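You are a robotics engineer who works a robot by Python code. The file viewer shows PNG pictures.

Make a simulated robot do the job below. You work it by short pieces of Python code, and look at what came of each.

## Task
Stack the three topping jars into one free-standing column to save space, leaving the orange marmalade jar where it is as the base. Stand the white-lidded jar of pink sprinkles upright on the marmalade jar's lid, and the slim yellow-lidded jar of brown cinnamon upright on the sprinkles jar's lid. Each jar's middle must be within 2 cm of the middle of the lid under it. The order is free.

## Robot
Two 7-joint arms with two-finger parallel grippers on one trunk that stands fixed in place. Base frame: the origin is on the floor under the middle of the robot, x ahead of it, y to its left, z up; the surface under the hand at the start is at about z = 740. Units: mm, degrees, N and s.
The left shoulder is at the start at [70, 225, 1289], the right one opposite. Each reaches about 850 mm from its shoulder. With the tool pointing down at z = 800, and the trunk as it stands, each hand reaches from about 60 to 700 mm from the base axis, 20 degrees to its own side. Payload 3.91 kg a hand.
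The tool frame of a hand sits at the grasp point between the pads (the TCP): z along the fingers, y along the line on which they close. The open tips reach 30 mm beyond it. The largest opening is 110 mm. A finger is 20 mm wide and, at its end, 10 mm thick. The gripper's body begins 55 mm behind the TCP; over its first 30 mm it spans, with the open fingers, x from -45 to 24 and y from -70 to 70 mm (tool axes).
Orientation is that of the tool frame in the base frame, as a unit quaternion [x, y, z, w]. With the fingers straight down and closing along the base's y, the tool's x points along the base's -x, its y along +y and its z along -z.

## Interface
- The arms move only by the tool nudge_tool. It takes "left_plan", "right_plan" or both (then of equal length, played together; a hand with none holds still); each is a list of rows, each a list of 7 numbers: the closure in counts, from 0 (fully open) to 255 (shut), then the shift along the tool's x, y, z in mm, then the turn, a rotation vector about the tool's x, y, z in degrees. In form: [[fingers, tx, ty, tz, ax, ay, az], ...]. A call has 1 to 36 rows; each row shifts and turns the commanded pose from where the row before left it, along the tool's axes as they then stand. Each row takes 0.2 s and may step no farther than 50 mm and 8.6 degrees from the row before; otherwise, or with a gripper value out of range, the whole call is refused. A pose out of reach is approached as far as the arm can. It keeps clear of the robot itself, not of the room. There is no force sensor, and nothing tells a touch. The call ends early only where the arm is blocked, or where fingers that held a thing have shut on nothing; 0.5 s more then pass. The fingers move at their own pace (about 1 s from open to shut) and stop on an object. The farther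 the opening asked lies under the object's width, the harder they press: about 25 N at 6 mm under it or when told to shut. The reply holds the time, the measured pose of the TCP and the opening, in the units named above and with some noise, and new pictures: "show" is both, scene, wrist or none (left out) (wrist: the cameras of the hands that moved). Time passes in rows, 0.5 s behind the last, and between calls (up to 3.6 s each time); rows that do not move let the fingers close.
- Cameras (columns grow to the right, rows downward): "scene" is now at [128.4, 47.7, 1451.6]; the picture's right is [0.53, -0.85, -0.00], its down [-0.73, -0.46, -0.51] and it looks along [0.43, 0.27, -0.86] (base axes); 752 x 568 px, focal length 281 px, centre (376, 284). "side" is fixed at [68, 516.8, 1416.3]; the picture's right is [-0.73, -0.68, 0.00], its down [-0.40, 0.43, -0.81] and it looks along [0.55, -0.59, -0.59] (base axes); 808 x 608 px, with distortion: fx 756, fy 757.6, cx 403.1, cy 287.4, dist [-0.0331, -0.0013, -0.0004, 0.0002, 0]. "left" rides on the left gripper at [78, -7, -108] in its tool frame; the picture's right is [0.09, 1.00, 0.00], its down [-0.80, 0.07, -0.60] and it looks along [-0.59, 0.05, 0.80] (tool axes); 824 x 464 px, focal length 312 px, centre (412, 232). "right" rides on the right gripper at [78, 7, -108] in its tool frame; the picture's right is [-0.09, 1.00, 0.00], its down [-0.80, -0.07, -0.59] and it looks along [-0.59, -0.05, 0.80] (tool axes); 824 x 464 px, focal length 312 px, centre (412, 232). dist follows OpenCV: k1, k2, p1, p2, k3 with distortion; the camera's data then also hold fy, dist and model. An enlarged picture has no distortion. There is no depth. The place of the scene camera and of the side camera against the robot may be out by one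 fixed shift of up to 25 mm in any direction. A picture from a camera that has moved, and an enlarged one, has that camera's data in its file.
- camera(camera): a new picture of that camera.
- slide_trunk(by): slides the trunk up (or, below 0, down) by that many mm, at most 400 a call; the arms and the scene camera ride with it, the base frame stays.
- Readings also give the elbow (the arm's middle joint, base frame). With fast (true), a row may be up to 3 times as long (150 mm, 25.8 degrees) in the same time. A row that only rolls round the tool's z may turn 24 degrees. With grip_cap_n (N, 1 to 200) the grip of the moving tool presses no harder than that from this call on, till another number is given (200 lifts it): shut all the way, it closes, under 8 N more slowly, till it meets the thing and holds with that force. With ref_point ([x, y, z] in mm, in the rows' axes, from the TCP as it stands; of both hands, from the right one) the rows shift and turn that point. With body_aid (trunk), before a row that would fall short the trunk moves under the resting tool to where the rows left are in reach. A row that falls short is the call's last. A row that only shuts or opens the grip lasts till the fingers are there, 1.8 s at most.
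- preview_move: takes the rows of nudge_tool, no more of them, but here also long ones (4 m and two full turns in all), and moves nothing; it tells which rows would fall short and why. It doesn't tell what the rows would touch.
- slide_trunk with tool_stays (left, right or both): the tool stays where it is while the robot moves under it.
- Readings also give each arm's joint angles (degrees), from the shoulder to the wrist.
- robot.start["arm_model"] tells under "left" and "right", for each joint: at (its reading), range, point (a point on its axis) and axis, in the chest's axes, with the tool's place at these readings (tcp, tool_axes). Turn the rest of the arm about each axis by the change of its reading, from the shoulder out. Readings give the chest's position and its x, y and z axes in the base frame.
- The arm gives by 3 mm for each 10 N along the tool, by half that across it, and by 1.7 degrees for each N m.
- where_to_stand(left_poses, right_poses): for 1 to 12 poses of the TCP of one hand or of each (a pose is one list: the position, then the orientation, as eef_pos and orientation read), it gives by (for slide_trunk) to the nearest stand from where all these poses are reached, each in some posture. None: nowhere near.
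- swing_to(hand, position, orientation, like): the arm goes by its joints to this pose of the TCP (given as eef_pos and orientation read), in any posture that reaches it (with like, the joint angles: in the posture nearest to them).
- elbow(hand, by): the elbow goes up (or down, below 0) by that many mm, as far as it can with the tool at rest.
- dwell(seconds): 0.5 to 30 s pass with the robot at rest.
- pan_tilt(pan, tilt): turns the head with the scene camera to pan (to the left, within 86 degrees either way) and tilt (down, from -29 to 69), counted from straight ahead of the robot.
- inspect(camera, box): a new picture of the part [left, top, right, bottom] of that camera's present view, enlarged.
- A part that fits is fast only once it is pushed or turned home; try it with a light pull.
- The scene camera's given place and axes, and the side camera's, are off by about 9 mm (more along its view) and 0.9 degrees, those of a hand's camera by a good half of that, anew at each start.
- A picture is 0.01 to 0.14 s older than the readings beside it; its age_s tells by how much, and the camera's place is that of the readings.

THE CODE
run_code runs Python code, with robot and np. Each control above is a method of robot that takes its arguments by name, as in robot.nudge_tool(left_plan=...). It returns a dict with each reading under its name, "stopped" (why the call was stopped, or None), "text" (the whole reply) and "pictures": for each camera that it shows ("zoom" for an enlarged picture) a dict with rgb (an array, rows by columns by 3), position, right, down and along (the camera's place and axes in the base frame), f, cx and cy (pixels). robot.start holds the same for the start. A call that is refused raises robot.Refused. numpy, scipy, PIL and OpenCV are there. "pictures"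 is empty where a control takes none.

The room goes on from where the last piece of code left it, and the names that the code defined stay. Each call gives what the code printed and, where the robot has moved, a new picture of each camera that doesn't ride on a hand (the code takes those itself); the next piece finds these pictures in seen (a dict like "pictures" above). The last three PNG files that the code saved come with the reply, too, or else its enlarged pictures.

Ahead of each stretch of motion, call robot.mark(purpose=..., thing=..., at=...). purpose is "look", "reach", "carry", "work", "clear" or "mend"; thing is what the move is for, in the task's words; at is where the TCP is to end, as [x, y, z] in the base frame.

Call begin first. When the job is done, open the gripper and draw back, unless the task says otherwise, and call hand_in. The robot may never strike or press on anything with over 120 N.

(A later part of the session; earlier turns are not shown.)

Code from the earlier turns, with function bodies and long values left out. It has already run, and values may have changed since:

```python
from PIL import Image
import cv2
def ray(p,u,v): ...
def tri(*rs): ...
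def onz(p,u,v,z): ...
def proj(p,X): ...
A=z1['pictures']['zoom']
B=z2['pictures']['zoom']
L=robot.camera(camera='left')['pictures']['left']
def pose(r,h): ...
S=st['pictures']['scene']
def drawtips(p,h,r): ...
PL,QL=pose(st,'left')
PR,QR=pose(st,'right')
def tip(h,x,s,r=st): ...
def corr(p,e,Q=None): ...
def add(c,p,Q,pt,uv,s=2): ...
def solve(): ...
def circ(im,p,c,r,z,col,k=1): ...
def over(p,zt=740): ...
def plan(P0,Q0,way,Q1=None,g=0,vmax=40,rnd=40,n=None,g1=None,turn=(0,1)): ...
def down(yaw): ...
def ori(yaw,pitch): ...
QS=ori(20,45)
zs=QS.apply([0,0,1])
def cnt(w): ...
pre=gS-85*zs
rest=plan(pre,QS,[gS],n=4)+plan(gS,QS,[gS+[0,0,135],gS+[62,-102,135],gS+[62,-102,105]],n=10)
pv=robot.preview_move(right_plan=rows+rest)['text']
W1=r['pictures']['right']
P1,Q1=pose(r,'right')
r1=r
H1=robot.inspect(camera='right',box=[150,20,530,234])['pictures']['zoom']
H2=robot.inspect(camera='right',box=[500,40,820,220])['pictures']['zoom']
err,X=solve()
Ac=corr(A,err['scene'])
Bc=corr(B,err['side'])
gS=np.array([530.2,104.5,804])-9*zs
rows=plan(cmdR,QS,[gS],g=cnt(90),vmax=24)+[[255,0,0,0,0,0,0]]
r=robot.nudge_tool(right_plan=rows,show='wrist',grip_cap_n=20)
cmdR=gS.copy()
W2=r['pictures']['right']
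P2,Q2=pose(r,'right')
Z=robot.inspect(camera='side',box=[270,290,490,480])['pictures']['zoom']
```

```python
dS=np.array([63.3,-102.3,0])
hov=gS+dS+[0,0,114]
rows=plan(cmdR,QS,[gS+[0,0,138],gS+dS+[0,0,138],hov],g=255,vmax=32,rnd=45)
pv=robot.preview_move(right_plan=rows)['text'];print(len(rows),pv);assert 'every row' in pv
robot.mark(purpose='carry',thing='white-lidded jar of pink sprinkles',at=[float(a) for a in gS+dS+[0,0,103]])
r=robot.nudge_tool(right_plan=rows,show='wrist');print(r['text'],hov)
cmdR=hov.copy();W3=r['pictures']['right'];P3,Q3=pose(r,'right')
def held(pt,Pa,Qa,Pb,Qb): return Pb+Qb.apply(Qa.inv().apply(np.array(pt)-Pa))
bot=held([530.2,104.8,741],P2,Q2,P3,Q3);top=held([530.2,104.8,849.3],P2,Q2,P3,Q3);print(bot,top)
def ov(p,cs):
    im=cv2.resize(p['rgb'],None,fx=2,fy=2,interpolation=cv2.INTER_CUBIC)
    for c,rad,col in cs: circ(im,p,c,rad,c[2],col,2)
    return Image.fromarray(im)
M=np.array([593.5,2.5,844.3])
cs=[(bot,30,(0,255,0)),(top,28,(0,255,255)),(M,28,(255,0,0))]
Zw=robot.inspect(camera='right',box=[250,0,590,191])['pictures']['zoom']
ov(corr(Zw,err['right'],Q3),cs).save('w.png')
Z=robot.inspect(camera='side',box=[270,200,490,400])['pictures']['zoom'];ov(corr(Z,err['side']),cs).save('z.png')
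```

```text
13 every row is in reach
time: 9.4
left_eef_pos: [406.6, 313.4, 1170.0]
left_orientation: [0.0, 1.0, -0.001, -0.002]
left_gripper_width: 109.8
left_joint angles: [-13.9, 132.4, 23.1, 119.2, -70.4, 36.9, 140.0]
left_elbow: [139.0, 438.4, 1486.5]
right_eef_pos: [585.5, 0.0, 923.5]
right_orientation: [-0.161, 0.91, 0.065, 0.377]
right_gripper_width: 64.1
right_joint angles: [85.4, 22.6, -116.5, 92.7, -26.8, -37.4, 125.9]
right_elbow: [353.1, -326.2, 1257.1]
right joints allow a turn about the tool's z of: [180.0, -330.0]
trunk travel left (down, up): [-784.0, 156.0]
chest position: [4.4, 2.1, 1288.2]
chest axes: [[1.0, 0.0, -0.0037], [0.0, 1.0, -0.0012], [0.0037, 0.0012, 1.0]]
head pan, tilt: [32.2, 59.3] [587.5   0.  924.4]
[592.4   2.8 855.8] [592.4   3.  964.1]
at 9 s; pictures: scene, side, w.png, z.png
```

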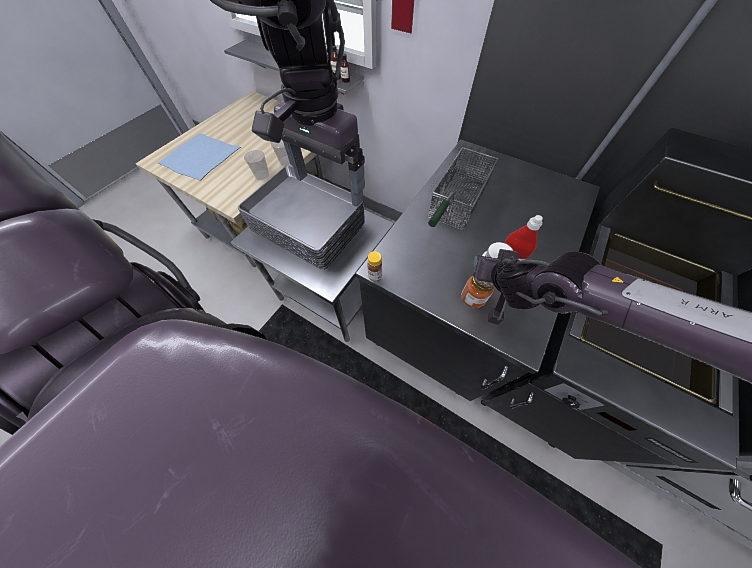

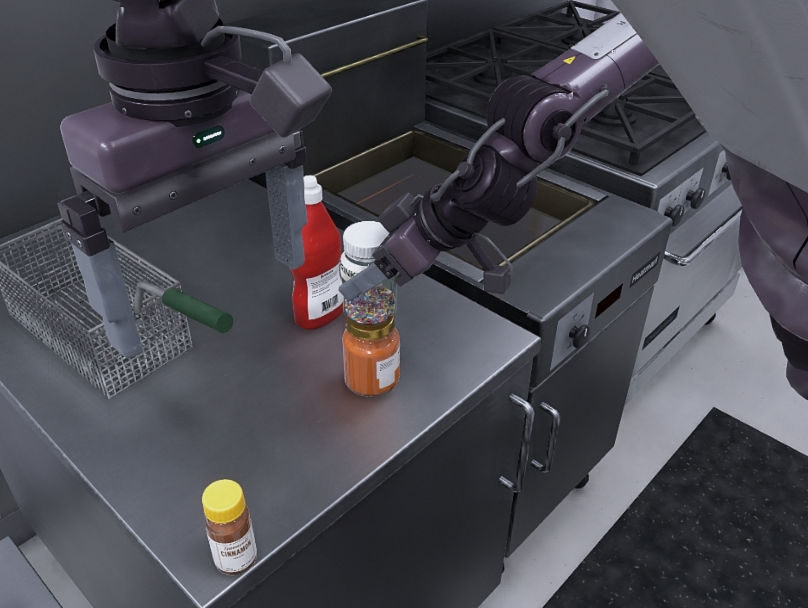

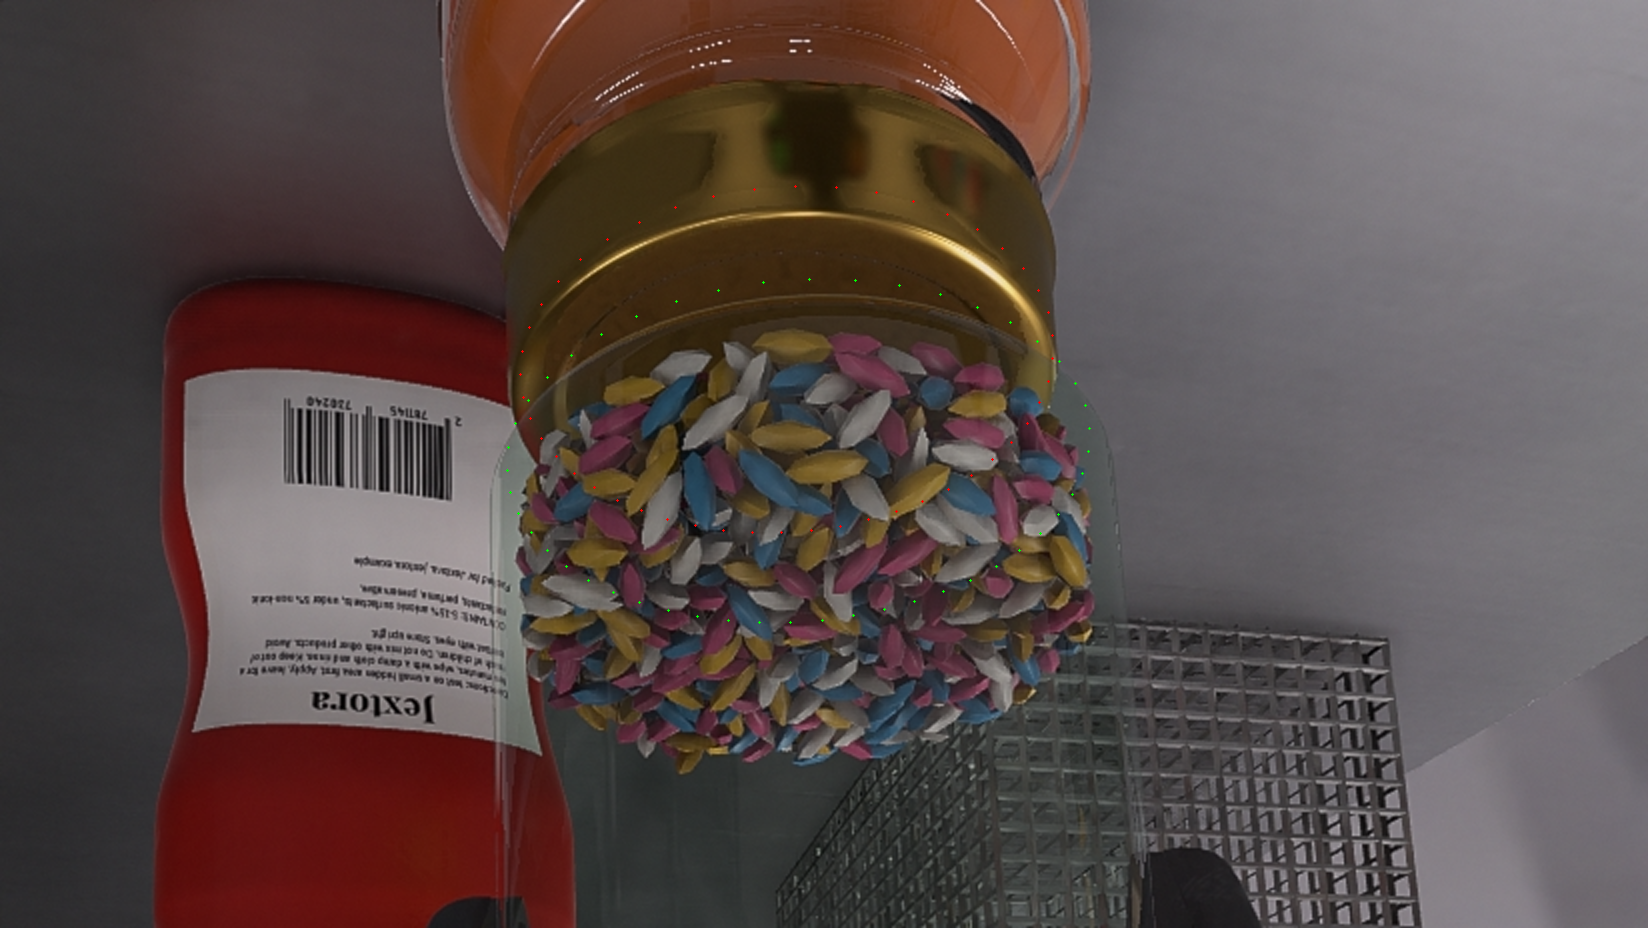

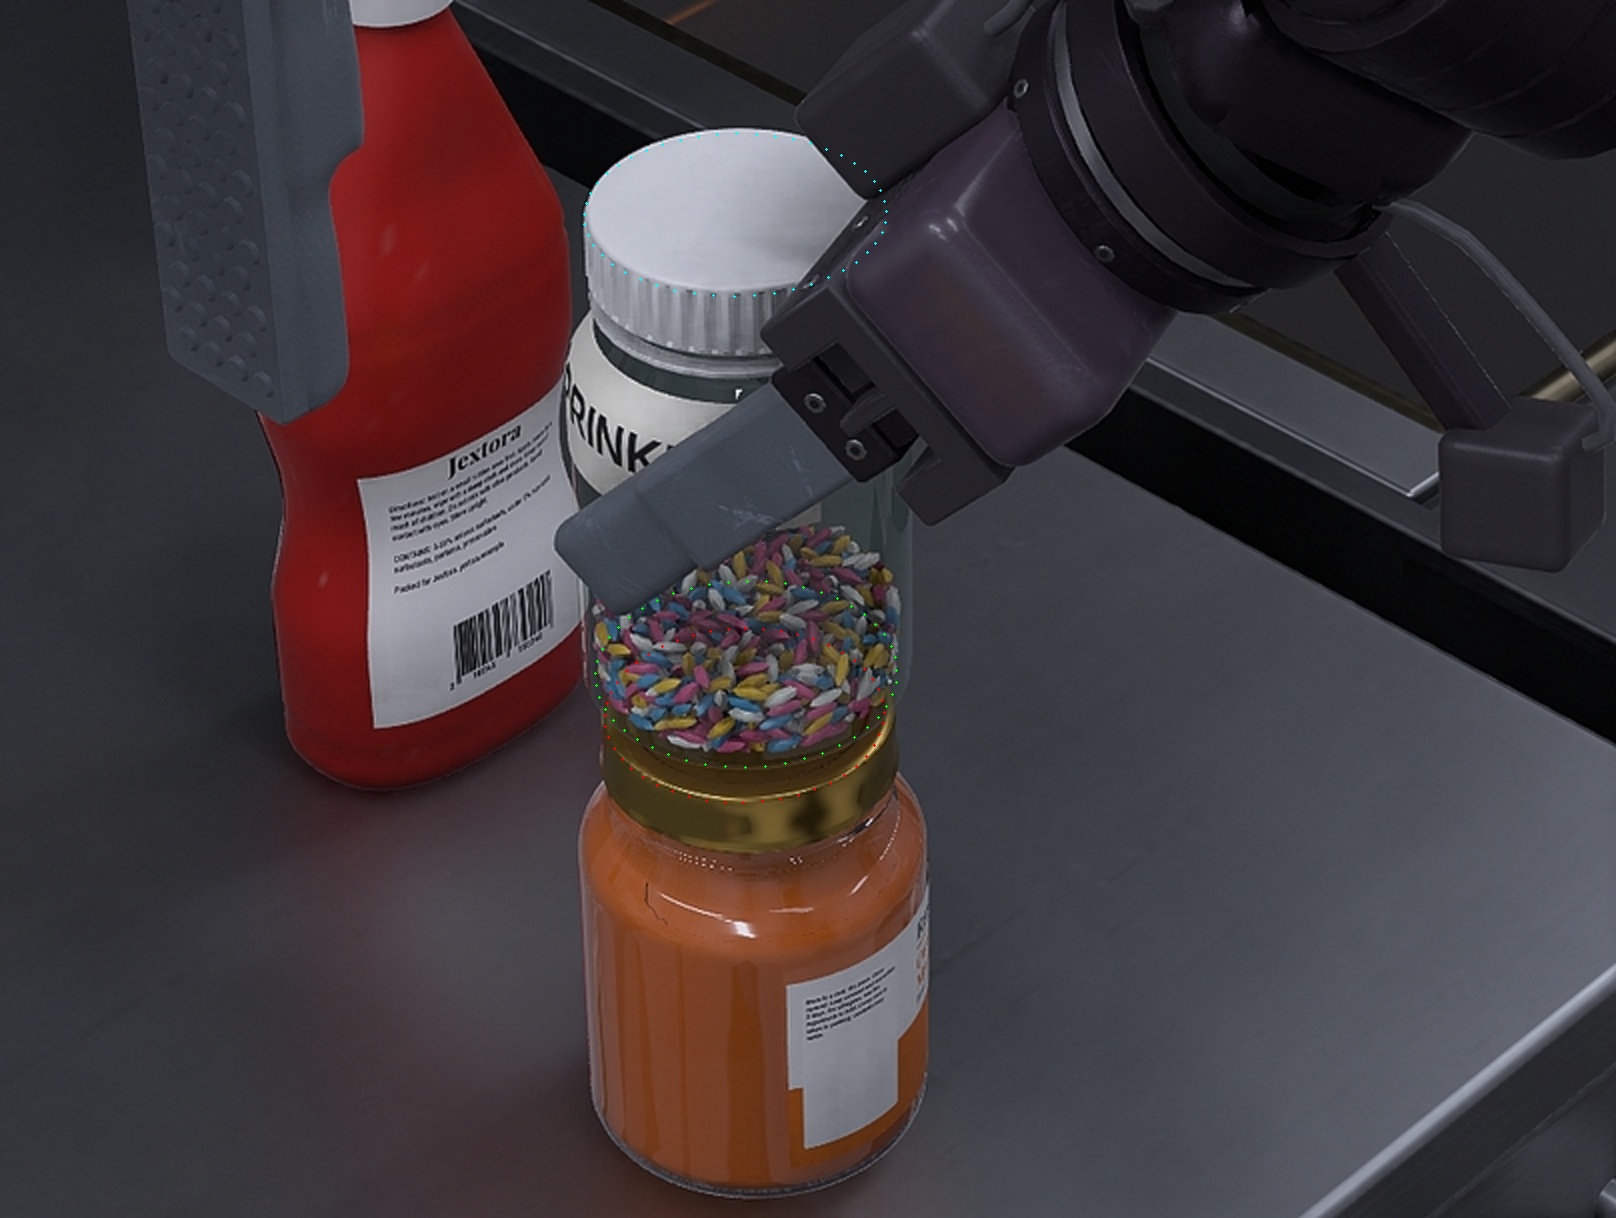

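```python
tg=cmdR+[1,-0.7,-12]
rows=plan(cmdR,QS,[tg],g=255,n=4)
robot.mark(purpose='carry',thing='white-lidded jar of pink sprinkles',at=[float(a) for a in tg])
r=robot.nudge_tool(right_plan=rows,show='wrist');print(r['text'],tg)
cmdR=tg.copy();P4,Q4=pose(r,'right')
bot=held([530.2,104.8,741],P2,Q2,P4,Q4);top=held([530.2,104.8,849.3],P2,Q2,P4,Q4);print(bot,top)
cs=[(bot,30,(0,255,0)),(top,28,(0,255,255)),(M,28,(255,0,0))]
Zw2=robot.inspect(camera='right',box=[250,0,590,191])['pictures']['zoom']
ov(corr(Zw2,err['right'],Q4),cs).save('w.png')
Z=robot.inspect(camera='side',box=[270,200,490,400])['pictures']['zoom'];ov(corr(Z,err['side']),cs).save('z.png')
gray=lambda p:cv2.cvtColor(p['rgb'],cv2.COLOR_RGB2GRAY).astype(np.float32)
print('shift in hand',cv2.phaseCorrelate(gray(Zw)[200:340,290:520],gray(Zw2)[200:340,290:520]))
```

```text
time: 10.5
left_eef_pos: [405.8, 313.0, 1170.3]
left_orientation: [0.0, 1.0, -0.001, -0.002]
left_gripper_width: 109.8
left_joint angles: [-14.0, 132.4, 23.1, 119.2, -70.4, 36.8, 140.0]
left_elbow: [135.7, 442.0, 1484.9]
right_eef_pos: [586.9, -0.7, 917.0]
right_orientation: [-0.16, 0.909, 0.066, 0.378]
right_gripper_width: 64.1
right_joint angles: [85.1, 21.6, -118.0, 91.3, -25.0, -37.0, 125.9]
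right_elbow: [352.0, -319.6, 1256.1]
right joints allow a turn about the tool's z of: [180.0, -320.0]
trunk travel left (down, up): [-784.0, 156.0]
chest position: [2.9, 1.3, 1288.9]
chest axes: [[1.0, -0.0001, -0.0027], [0.0001, 1.0, -0.0008], [0.0027, 0.0008, 1.0]]
head pan, tilt: [32.2, 59.3] [588.5  -0.7 912.4]
[594.    2.3 849.3] [593.7   2.1 957.6]
shift in hand ((0.026887226976782586, 0.06900026348563415), 0.9850647723233258)
at 11 s; pictures: scene, side, w.png, z.png
```

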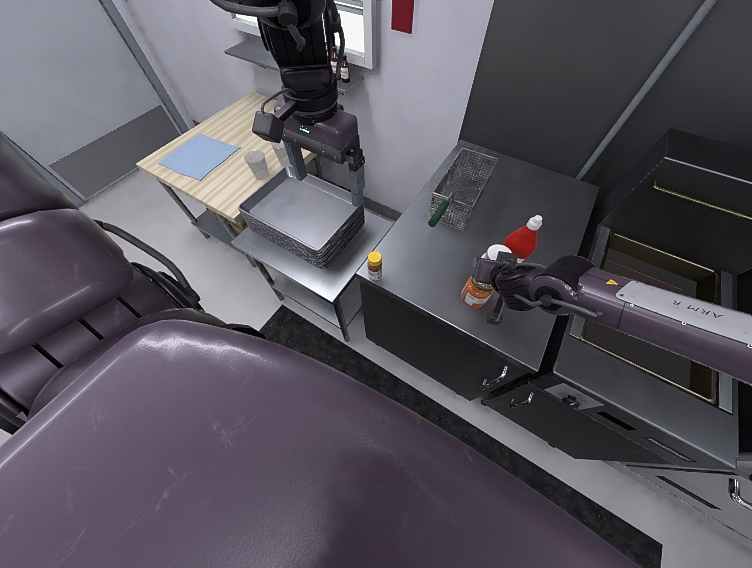

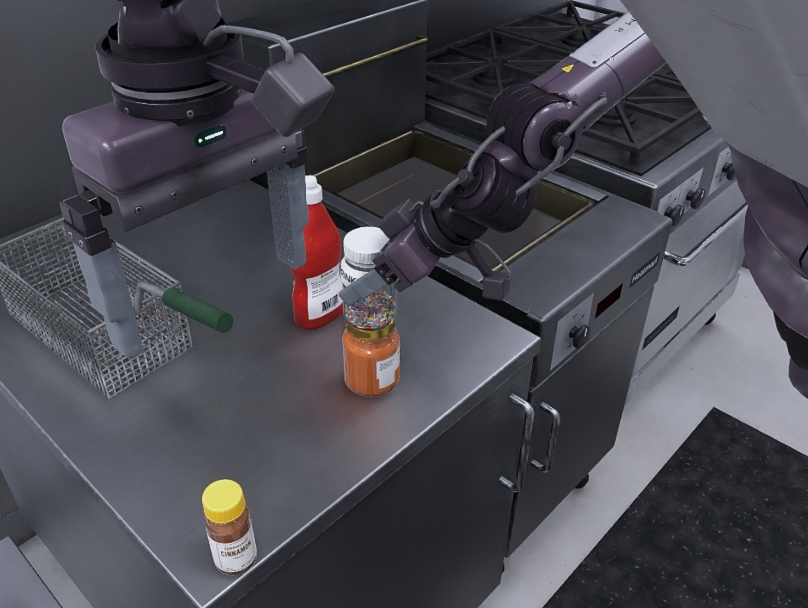

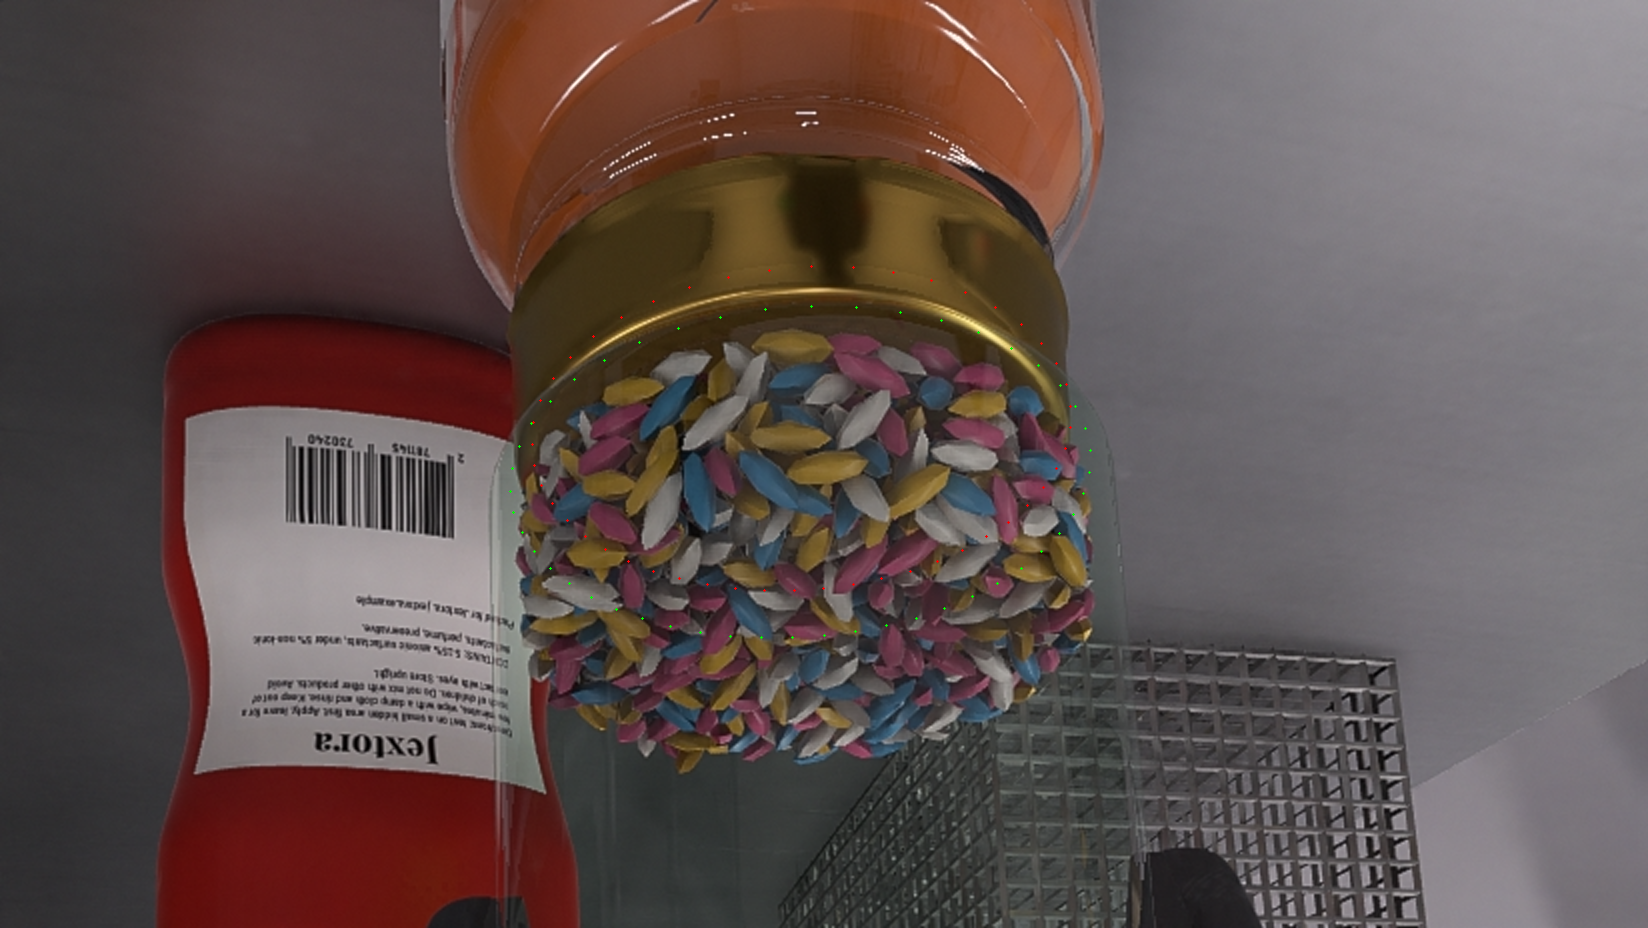

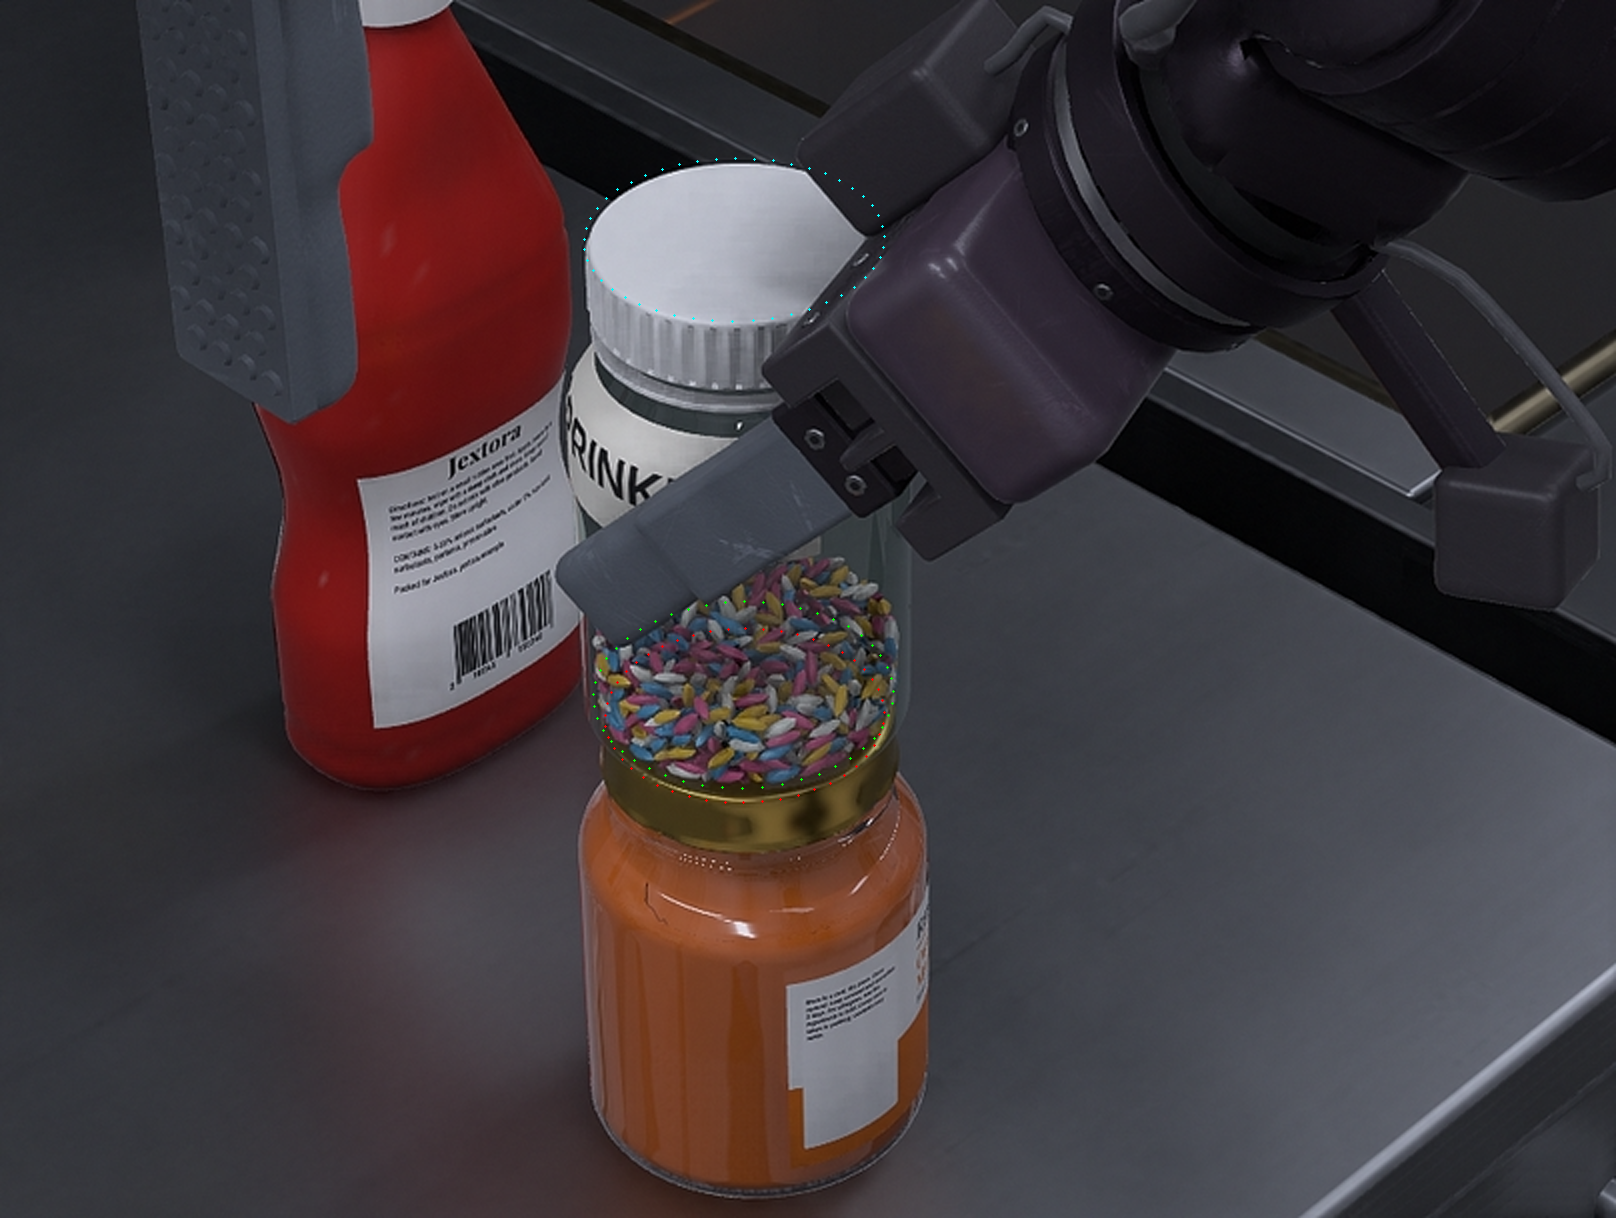

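```python
c=robot.inspect(camera='right',box=[250,0,590,191]);print(c['text']);print([k for k in c])
Zw3=c['pictures']['zoom']
print(Zw['position'],W3['position'],r['pictures']['right']['position'],Zw2['position'],Zw3['position'],W2['position'])
print('shift in hand',cv2.phaseCorrelate(gray(Zw)[200:340,290:520],gray(Zw3)[200:340,290:520]))
print('bg shift',cv2.phaseCorrelate(gray(Zw2)[190:390,90:240],gray(Zw3)[190:390,90:240]),cv2.phaseCorrelate(gray(Zw)[190:390,90:240],gray(Zw3)[190:390,90:240]))
Image.fromarray(robot.inspect(camera='right',box=[345,25,490,120])['pictures']['zoom']['rgb']).resize((1648,928),Image.BICUBIC).save('w.png')
Image.fromarray(robot.inspect(camera='side',box=[310,280,440,378])['pictures']['zoom']['rgb']).save('z.png')
```

```text
2.42 times; it has an f, cx and cy of its own
['stopped', 'text', '2.42 times; it has an f, cx and cy of its own', 'pictures']
[459.4 -38.7 946. ] [459.4 -38.7 946. ] [459.6 -39.1 937.2] [459.6 -39.1 937.2] [459.6 -39.1 937.2] [397.6  64.2 831. ]
shift in hand ((0.02401943580521504, 0.06749784981965945), 0.9868616855806774)
bg shift ((-0.0002980429881915825, 0.005608911931886951), 0.9978075340270997) ((1.2359324880108886, 19.84786464060005), 0.9523039243062337)
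at 11 s; pictures: w.png, z.png
```

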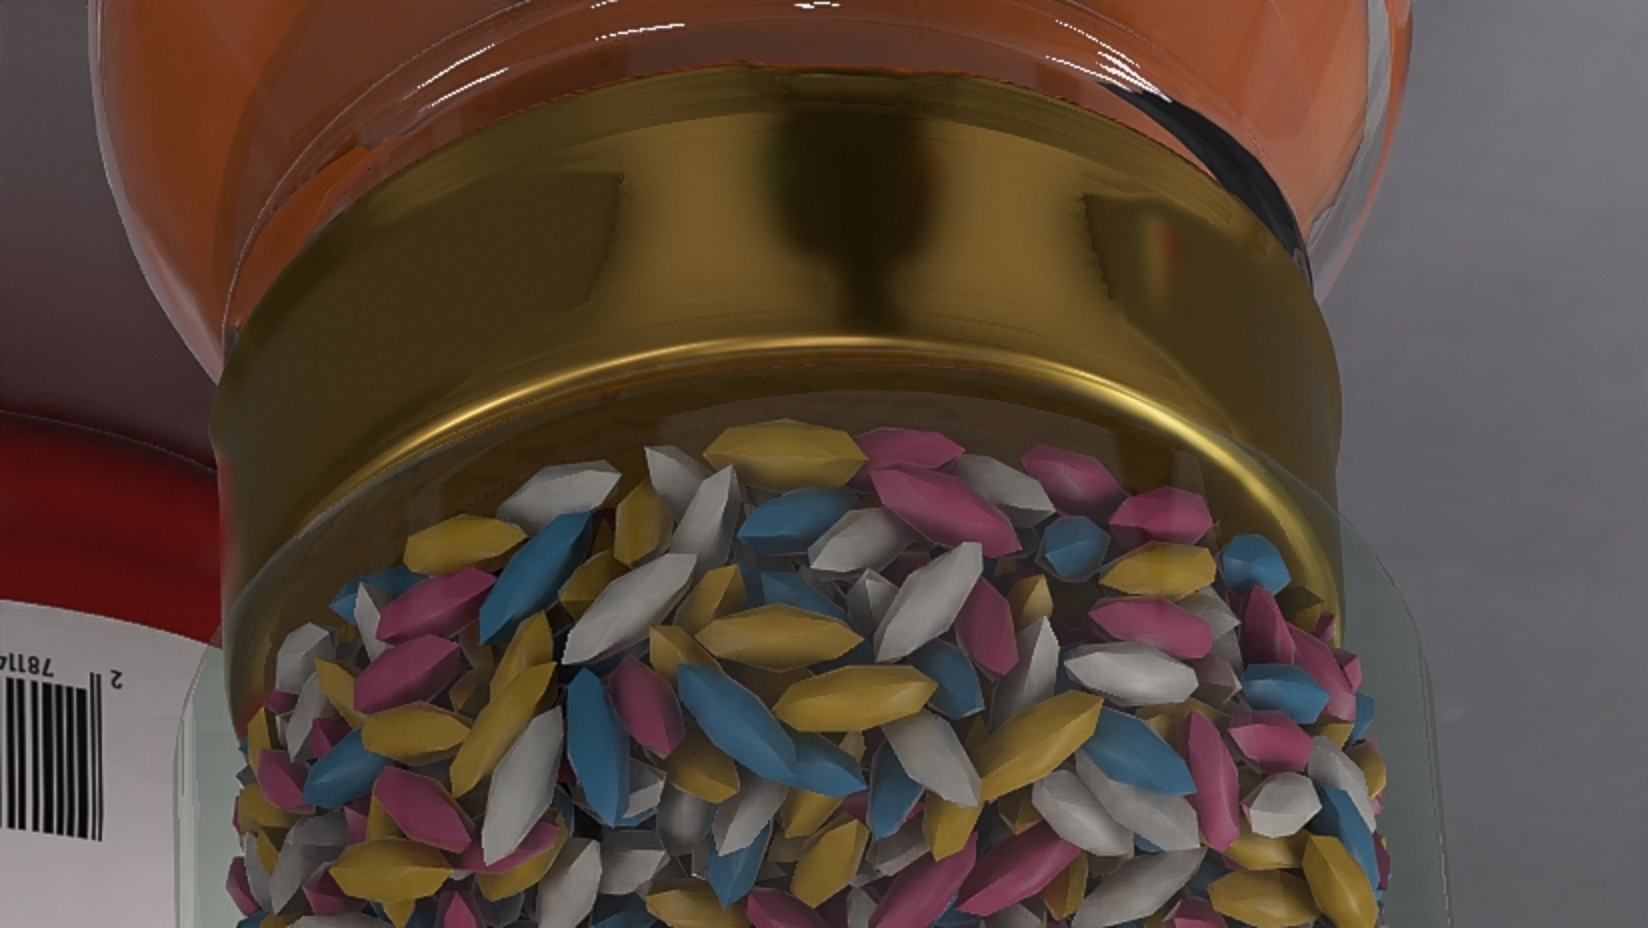

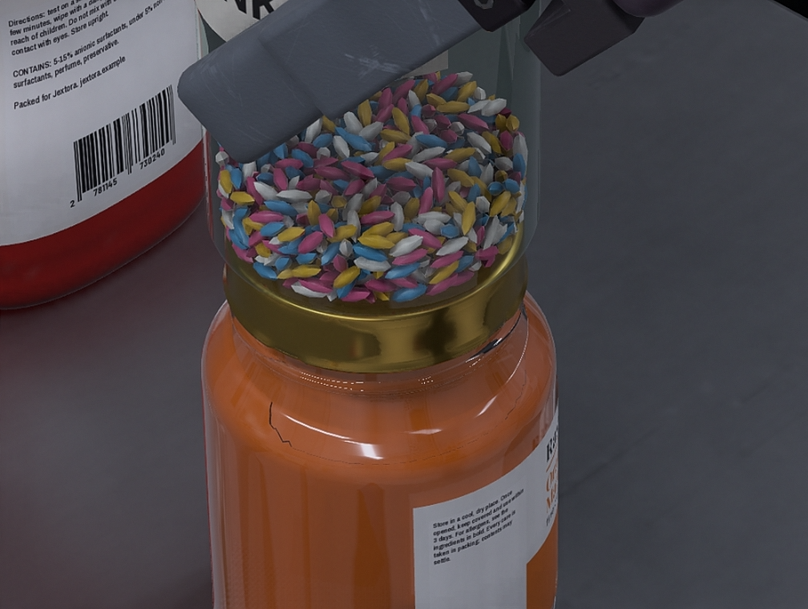

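```python
Sc=corr(S,err['scene']);Lc=corr(L,err['left'],QL)
print('tray corner',tri(ray(Sc,317,251),ray(Lc,519,137)),tri(ray(Sc,364,207),ray(Lc,487,252)))
for pitch in (45,50,55,60,65):
  for yaw in (-20,-30,-40):
    Q=ori(yaw,pitch);zt=Q.apply([0,0,1]);g=np.array([504.6,285,795.])-9*zt;p=g+[89.4,-283,214]
    rows=plan(PL,QL,[g-150*zt,g-85*zt],Q,n=14,rnd=60,turn=(0,.9))+plan(g-85*zt,Q,[g],n=3)+plan(g,Q,[g+[0,0,245],p+[0,0,31],p],n=16)+plan(p,Q,[p-130*zt],n=3)
    print('L',pitch,yaw,robot.preview_move(left_plan=rows)['text'][:260])
```

```text
tray corner (array([510.5, 524.3, 695. ]), [np.float64(2.0553227063927975), np.float64(2.0553227063929946)]) (array([867.1, 566.1, 591.1]), [np.float64(9.813589843454936), np.float64(9.813589843454894)])
L 45 -20 left hand would fall short: row 33, 34, 35, 36 (row 33: the arm would meet the other arm; short by 7.0 mm and 0.0 degrees; another posture of the arm reaches the last pose; with body_aid the robot looks for a place from which the rows are in reach)
L 45 -30 left hand would fall short: row 33, 34, 35, 36 (row 33: the arm would meet the other arm; short by 4.0 mm and 0.0 degrees; another posture of the arm reaches the last pose; with body_aid the robot looks for a place from which the rows are in reach)
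L 45 -40 left hand would fall short: row 33, 34, 35, 36 (row 33: the arm would meet the other arm; short by 4.0 mm and 0.0 degrees; another posture of the arm reaches the last pose; with body_aid the robot looks for a place from which the rows are in reach)
L 50 -20 left hand would fall short: row 32, 33, 34, 35, 36 (row 32: the arm would meet the other arm; short by 11.0 mm and 0.0 degrees; the last pose is in reach with the trunk moved by -50.0 mm; with body_aid the robot looks for a place from which the rows are in rea
L 50 -30 left hand would fall short: row 32, 33, 34, 35, 36 (row 32: the arm would meet the other arm; short by 6.0 mm and 0.0 degrees; another posture of the arm reaches the last pose; with body_aid the robot looks for a place from which the rows are in reach)
L 50 -40 left hand would fall short: row 32, 33, 34, 35, 36 (row 32: the arm would meet the other arm; short by 4.0 mm and 0.0 degrees; another posture of the arm reaches the last pose; with body_aid the robot looks for a place from which the rows are in reach)
L 55 -20 left hand would fall short: row 32, 33, 34, 35, 36 (row 32: the arm would meet the other arm; short by 18.0 mm and 0.0 degrees; the last pose is in reach with the trunk moved by -50.0 mm; with body_aid the robot looks for a place from which the rows are in rea
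L 55 -30 left hand would fall short: row 32, 33, 34, 35, 36 (row 32: the arm would meet the other arm; short by 12.0 mm and 0.0 degrees; another posture of the arm reaches the last pose; with body_aid the robot looks for a place from which the rows are in reach)
L 55 -40 left hand would fall short: row 32, 33, 34, 35, 36 (row 32: the arm would meet the other arm; short by 9.0 mm and 0.0 degrees; another posture of the arm reaches the last pose; with body_aid the robot looks for a place from which the rows are in reach)
L 60 -20 left hand would fall short: row 31, 32, 33, 34, 35, 36 (row 31: the arm would meet the other arm; short by 11.0 mm and 0.0 degrees; the last pose is in reach with the trunk moved by -50.0 mm; with body_aid the robot looks for a place from which the rows are in
L 60 -30 left hand would fall short: row 32, 33, 34, 35, 36 (row 32: the arm would meet the other arm; short by 19.0 mm and 0.0 degrees; another posture of the arm reaches the last pose; with body_aid the robot looks for a place from which the rows are in reach)
L 60 -40 left hand would fall short: row 32, 33, 34, 35, 36 (row 32: the arm would meet the other arm; short by 16.0 mm and 0.0 degrees; another posture of the arm reaches the last pose; with body_aid the robot looks for a place from which the rows are in reach)
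L 65 -20 left hand would fall short: row 31, 32, 33, 34, 35, 36 (row 31: the arm would meet the other arm; short by 19.0 mm and 0.0 degrees; the last pose is in reach with the trunk moved by -50.0 mm; with body_aid the robot looks for a place from which the rows are in
L 65 -30 left hand would fall short: row 31, 32, 33, 34, 35, 36 (row 31: the arm would meet the other arm; short by 12.0 mm and 0.0 degrees; the last pose is in reach with the trunk moved by -50.0 mm; with body_aid the robot looks for a place from which the rows are in
L 65 -40 left hand would fall short: row 32, 33, 34, 35, 36 (row 32: the arm would meet the other arm; short by 18.0 mm and 0.0 degrees; another posture of the arm reaches the last pose; with body_aid the robot looks for a place from which the rows are in reach)
at 11 s; pictures: scene, side
```

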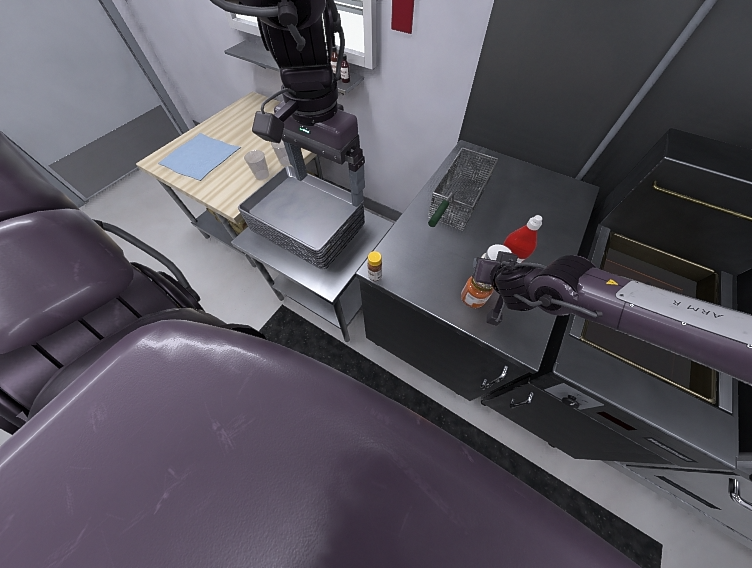

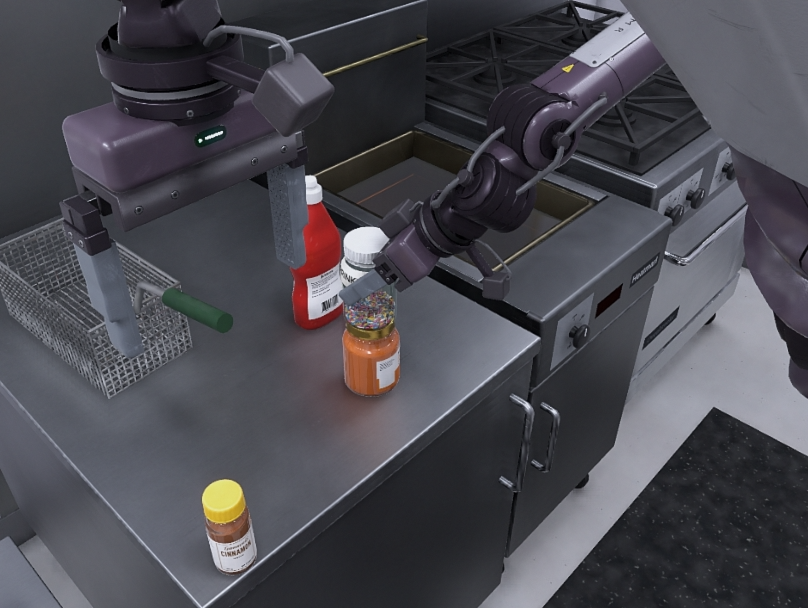

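```python
QC=ori(-30,50);zc=QC.apply([0,0,1]);gC=np.array([504.6,284.8,795.])-9*zc;preC=gC-85*zc
PLc,QLc=pose(r,'left')
lrows=plan(PL,QL,[gC-150*zc,preC],QC,n=14,rnd=60,turn=(0,.9),g=0,g1=cnt(72))
restR=np.array([450,-170,995.]);QRr=ori(35,45)
rrows=plan(cmdR,QS,[cmdR-125*zs,restR],QRr,n=14,rnd=35,g=cnt(92),turn=(.45,1))
print(max(np.linalg.norm(a[1:4]) for a in lrows),max(np.linalg.norm(a[4:]) for a in lrows))
pv=robot.preview_move(left_plan=lrows,right_plan=rrows)['text'];print(pv);assert 'every row' in pv
robot.mark(purpose='clear',thing='white-lidded jar of pink sprinkles',at=[float(a) for a in restR])
r=robot.nudge_tool(right_plan=[[cnt(w),0,0,0,0,0,0] for w in (68,92)],show='wrist');print(r['text'])
P5,Q5=pose(r,'right')
Z=robot.inspect(camera='side',box=[270,200,490,400])['pictures']['zoom'];ov(corr(Z,err['side']),[([594,2.2,955],28,(0,255,255)),(M,28,(255,0,0))]).save('z.png')
Image.fromarray(r['pictures']['right']['rgb']).save('w.png');print(r['pictures']['right']['position'])
```

```text
35.49239902870395 6.855075177964697
every row is in reach
time: 12.1
left_eef_pos: [406.4, 313.1, 1170.1]
left_orientation: [0.0, 1.0, -0.001, -0.002]
left_gripper_width: 109.8
left_joint angles: [-13.9, 132.4, 23.1, 119.2, -70.4, 36.9, 140.0]
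left_elbow: [137.7, 442.3, 1482.5]
right_eef_pos: [588.1, -0.4, 912.2]
right_orientation: [-0.161, 0.91, 0.065, 0.376]
right_gripper_width: 92.0
right_joint angles: [84.8, 21.4, -118.1, 90.9, -25.0, -37.0, 125.8]
right_elbow: [355.3, -315.6, 1254.1]
right joints allow a turn about the tool's z of: [180.0, -320.0]
trunk travel left (down, up): [-784.0, 156.0]
chest position: [3.7, 2.1, 1288.2]
chest axes: [[1.0, 0.0, -0.0034], [0.0, 1.0, -0.001], [0.0034, 0.001, 1.0]]
head pan, tilt: [32.2, 59.3]
[460.3 -38.7 934.2]
at 12 s; pictures: scene, side, z.png, w.png
```

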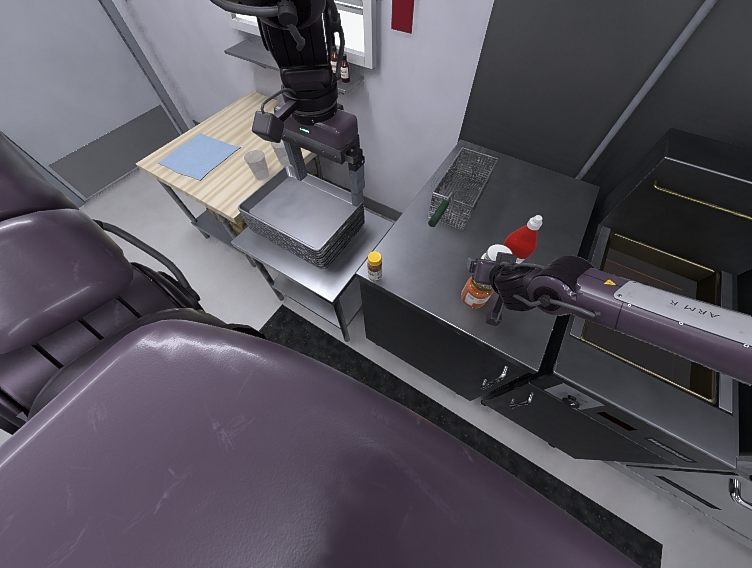

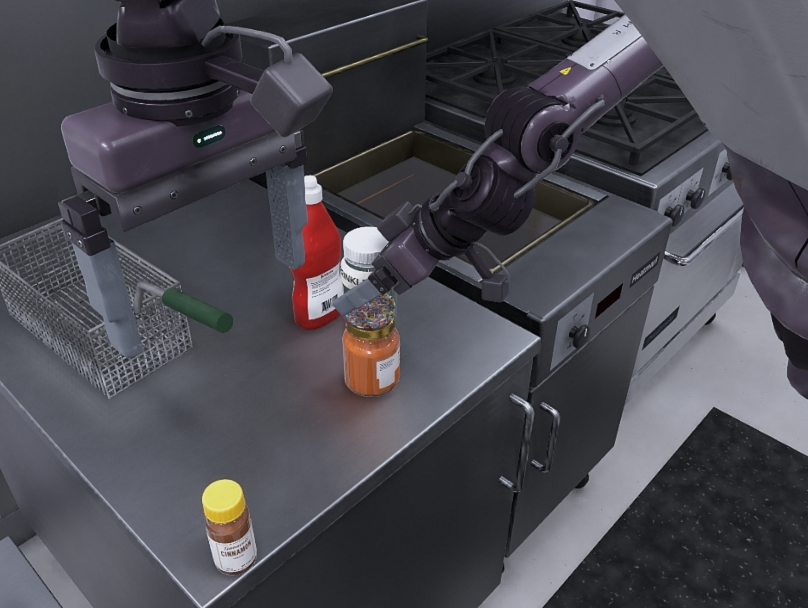

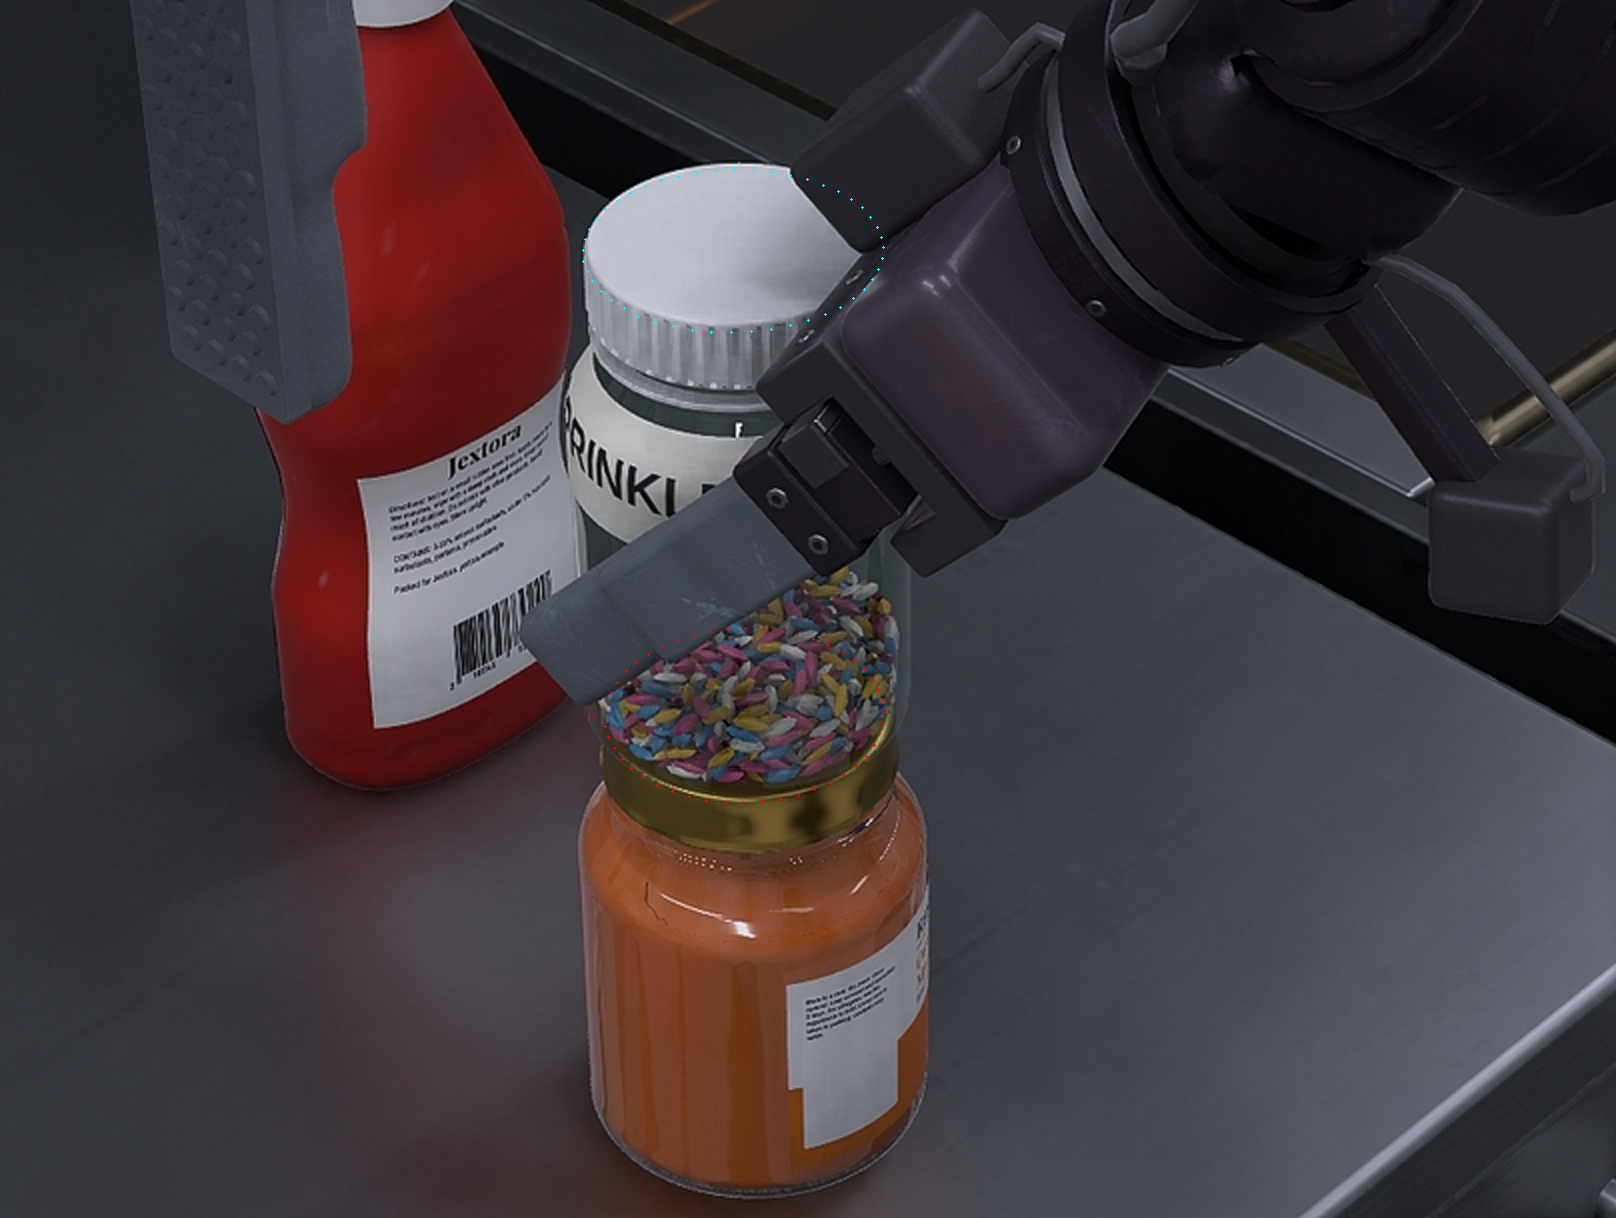

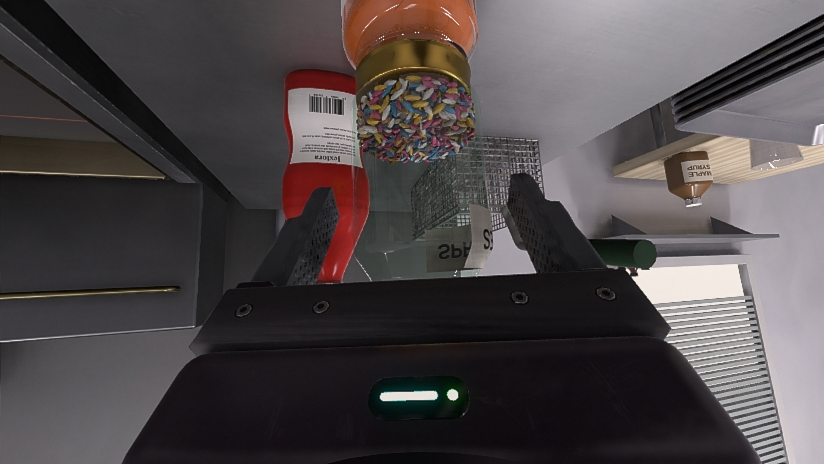

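```python
robot.mark(purpose='reach',thing='yellow-lidded jar of brown cinnamon',at=[float(a) for a in gC])
r=robot.nudge_tool(left_plan=lrows,right_plan=rrows,show='wrist');print(r['text'],preC)
cmdL=preC.copy();cmdR=restR.copy();r6=r
PL6,QL6=pose(r,'left');PR6,QR6=pose(r,'right');WL6=r['pictures']['left'];WR6=r['pictures']['right']
cs=[([594,2.2,956],28,(0,255,255)),([593.5,2.5,846],28,(255,0,0)),([504.6,284.8,842.8],18.5,(255,0,0)),([504.6,284.8,741],19,(0,255,0))]
ov(corr(WL6,err['left'],QL6),cs).save('l.png');ov(corr(WR6,err['right'],QR6),cs).save('r.png')
```

```text
time: 16.2
left_eef_pos: [442.6, 318.0, 856.5]
left_orientation: [0.235, 0.874, -0.108, 0.411]
left_gripper_width: 71.9
left_joint angles: [4.6, 81.2, -54.9, 106.9, 4.4, -1.1, 62.1]
left_elbow: [86.4, 522.1, 1227.0]
right_eef_pos: [448.3, -170.5, 995.0]
right_orientation: [-0.276, 0.882, 0.116, 0.365]
right_gripper_width: 92.0
right_joint angles: [96.6, 76.6, -123.8, 131.6, -20.1, -23.1, 89.3]
right_elbow: [155.7, -514.5, 1287.8]
left joints allow a turn about the tool's z of: [230.0, -110.0]
right joints allow a turn about the tool's z of: [80.0, -260.0]
trunk travel left (down, up): [-784.0, 156.0]
chest position: [2.9, 0.4, 1288.9]
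chest axes: [[1.0, 0.0, -0.0023], [0.0, 1.0, -0.0004], [0.0023, 0.0004, 1.0]]
head pan, tilt: [32.2, 59.3] [442.2 320.8 855.4]
at 16 s; pictures: scene, side, l.png, r.png
```

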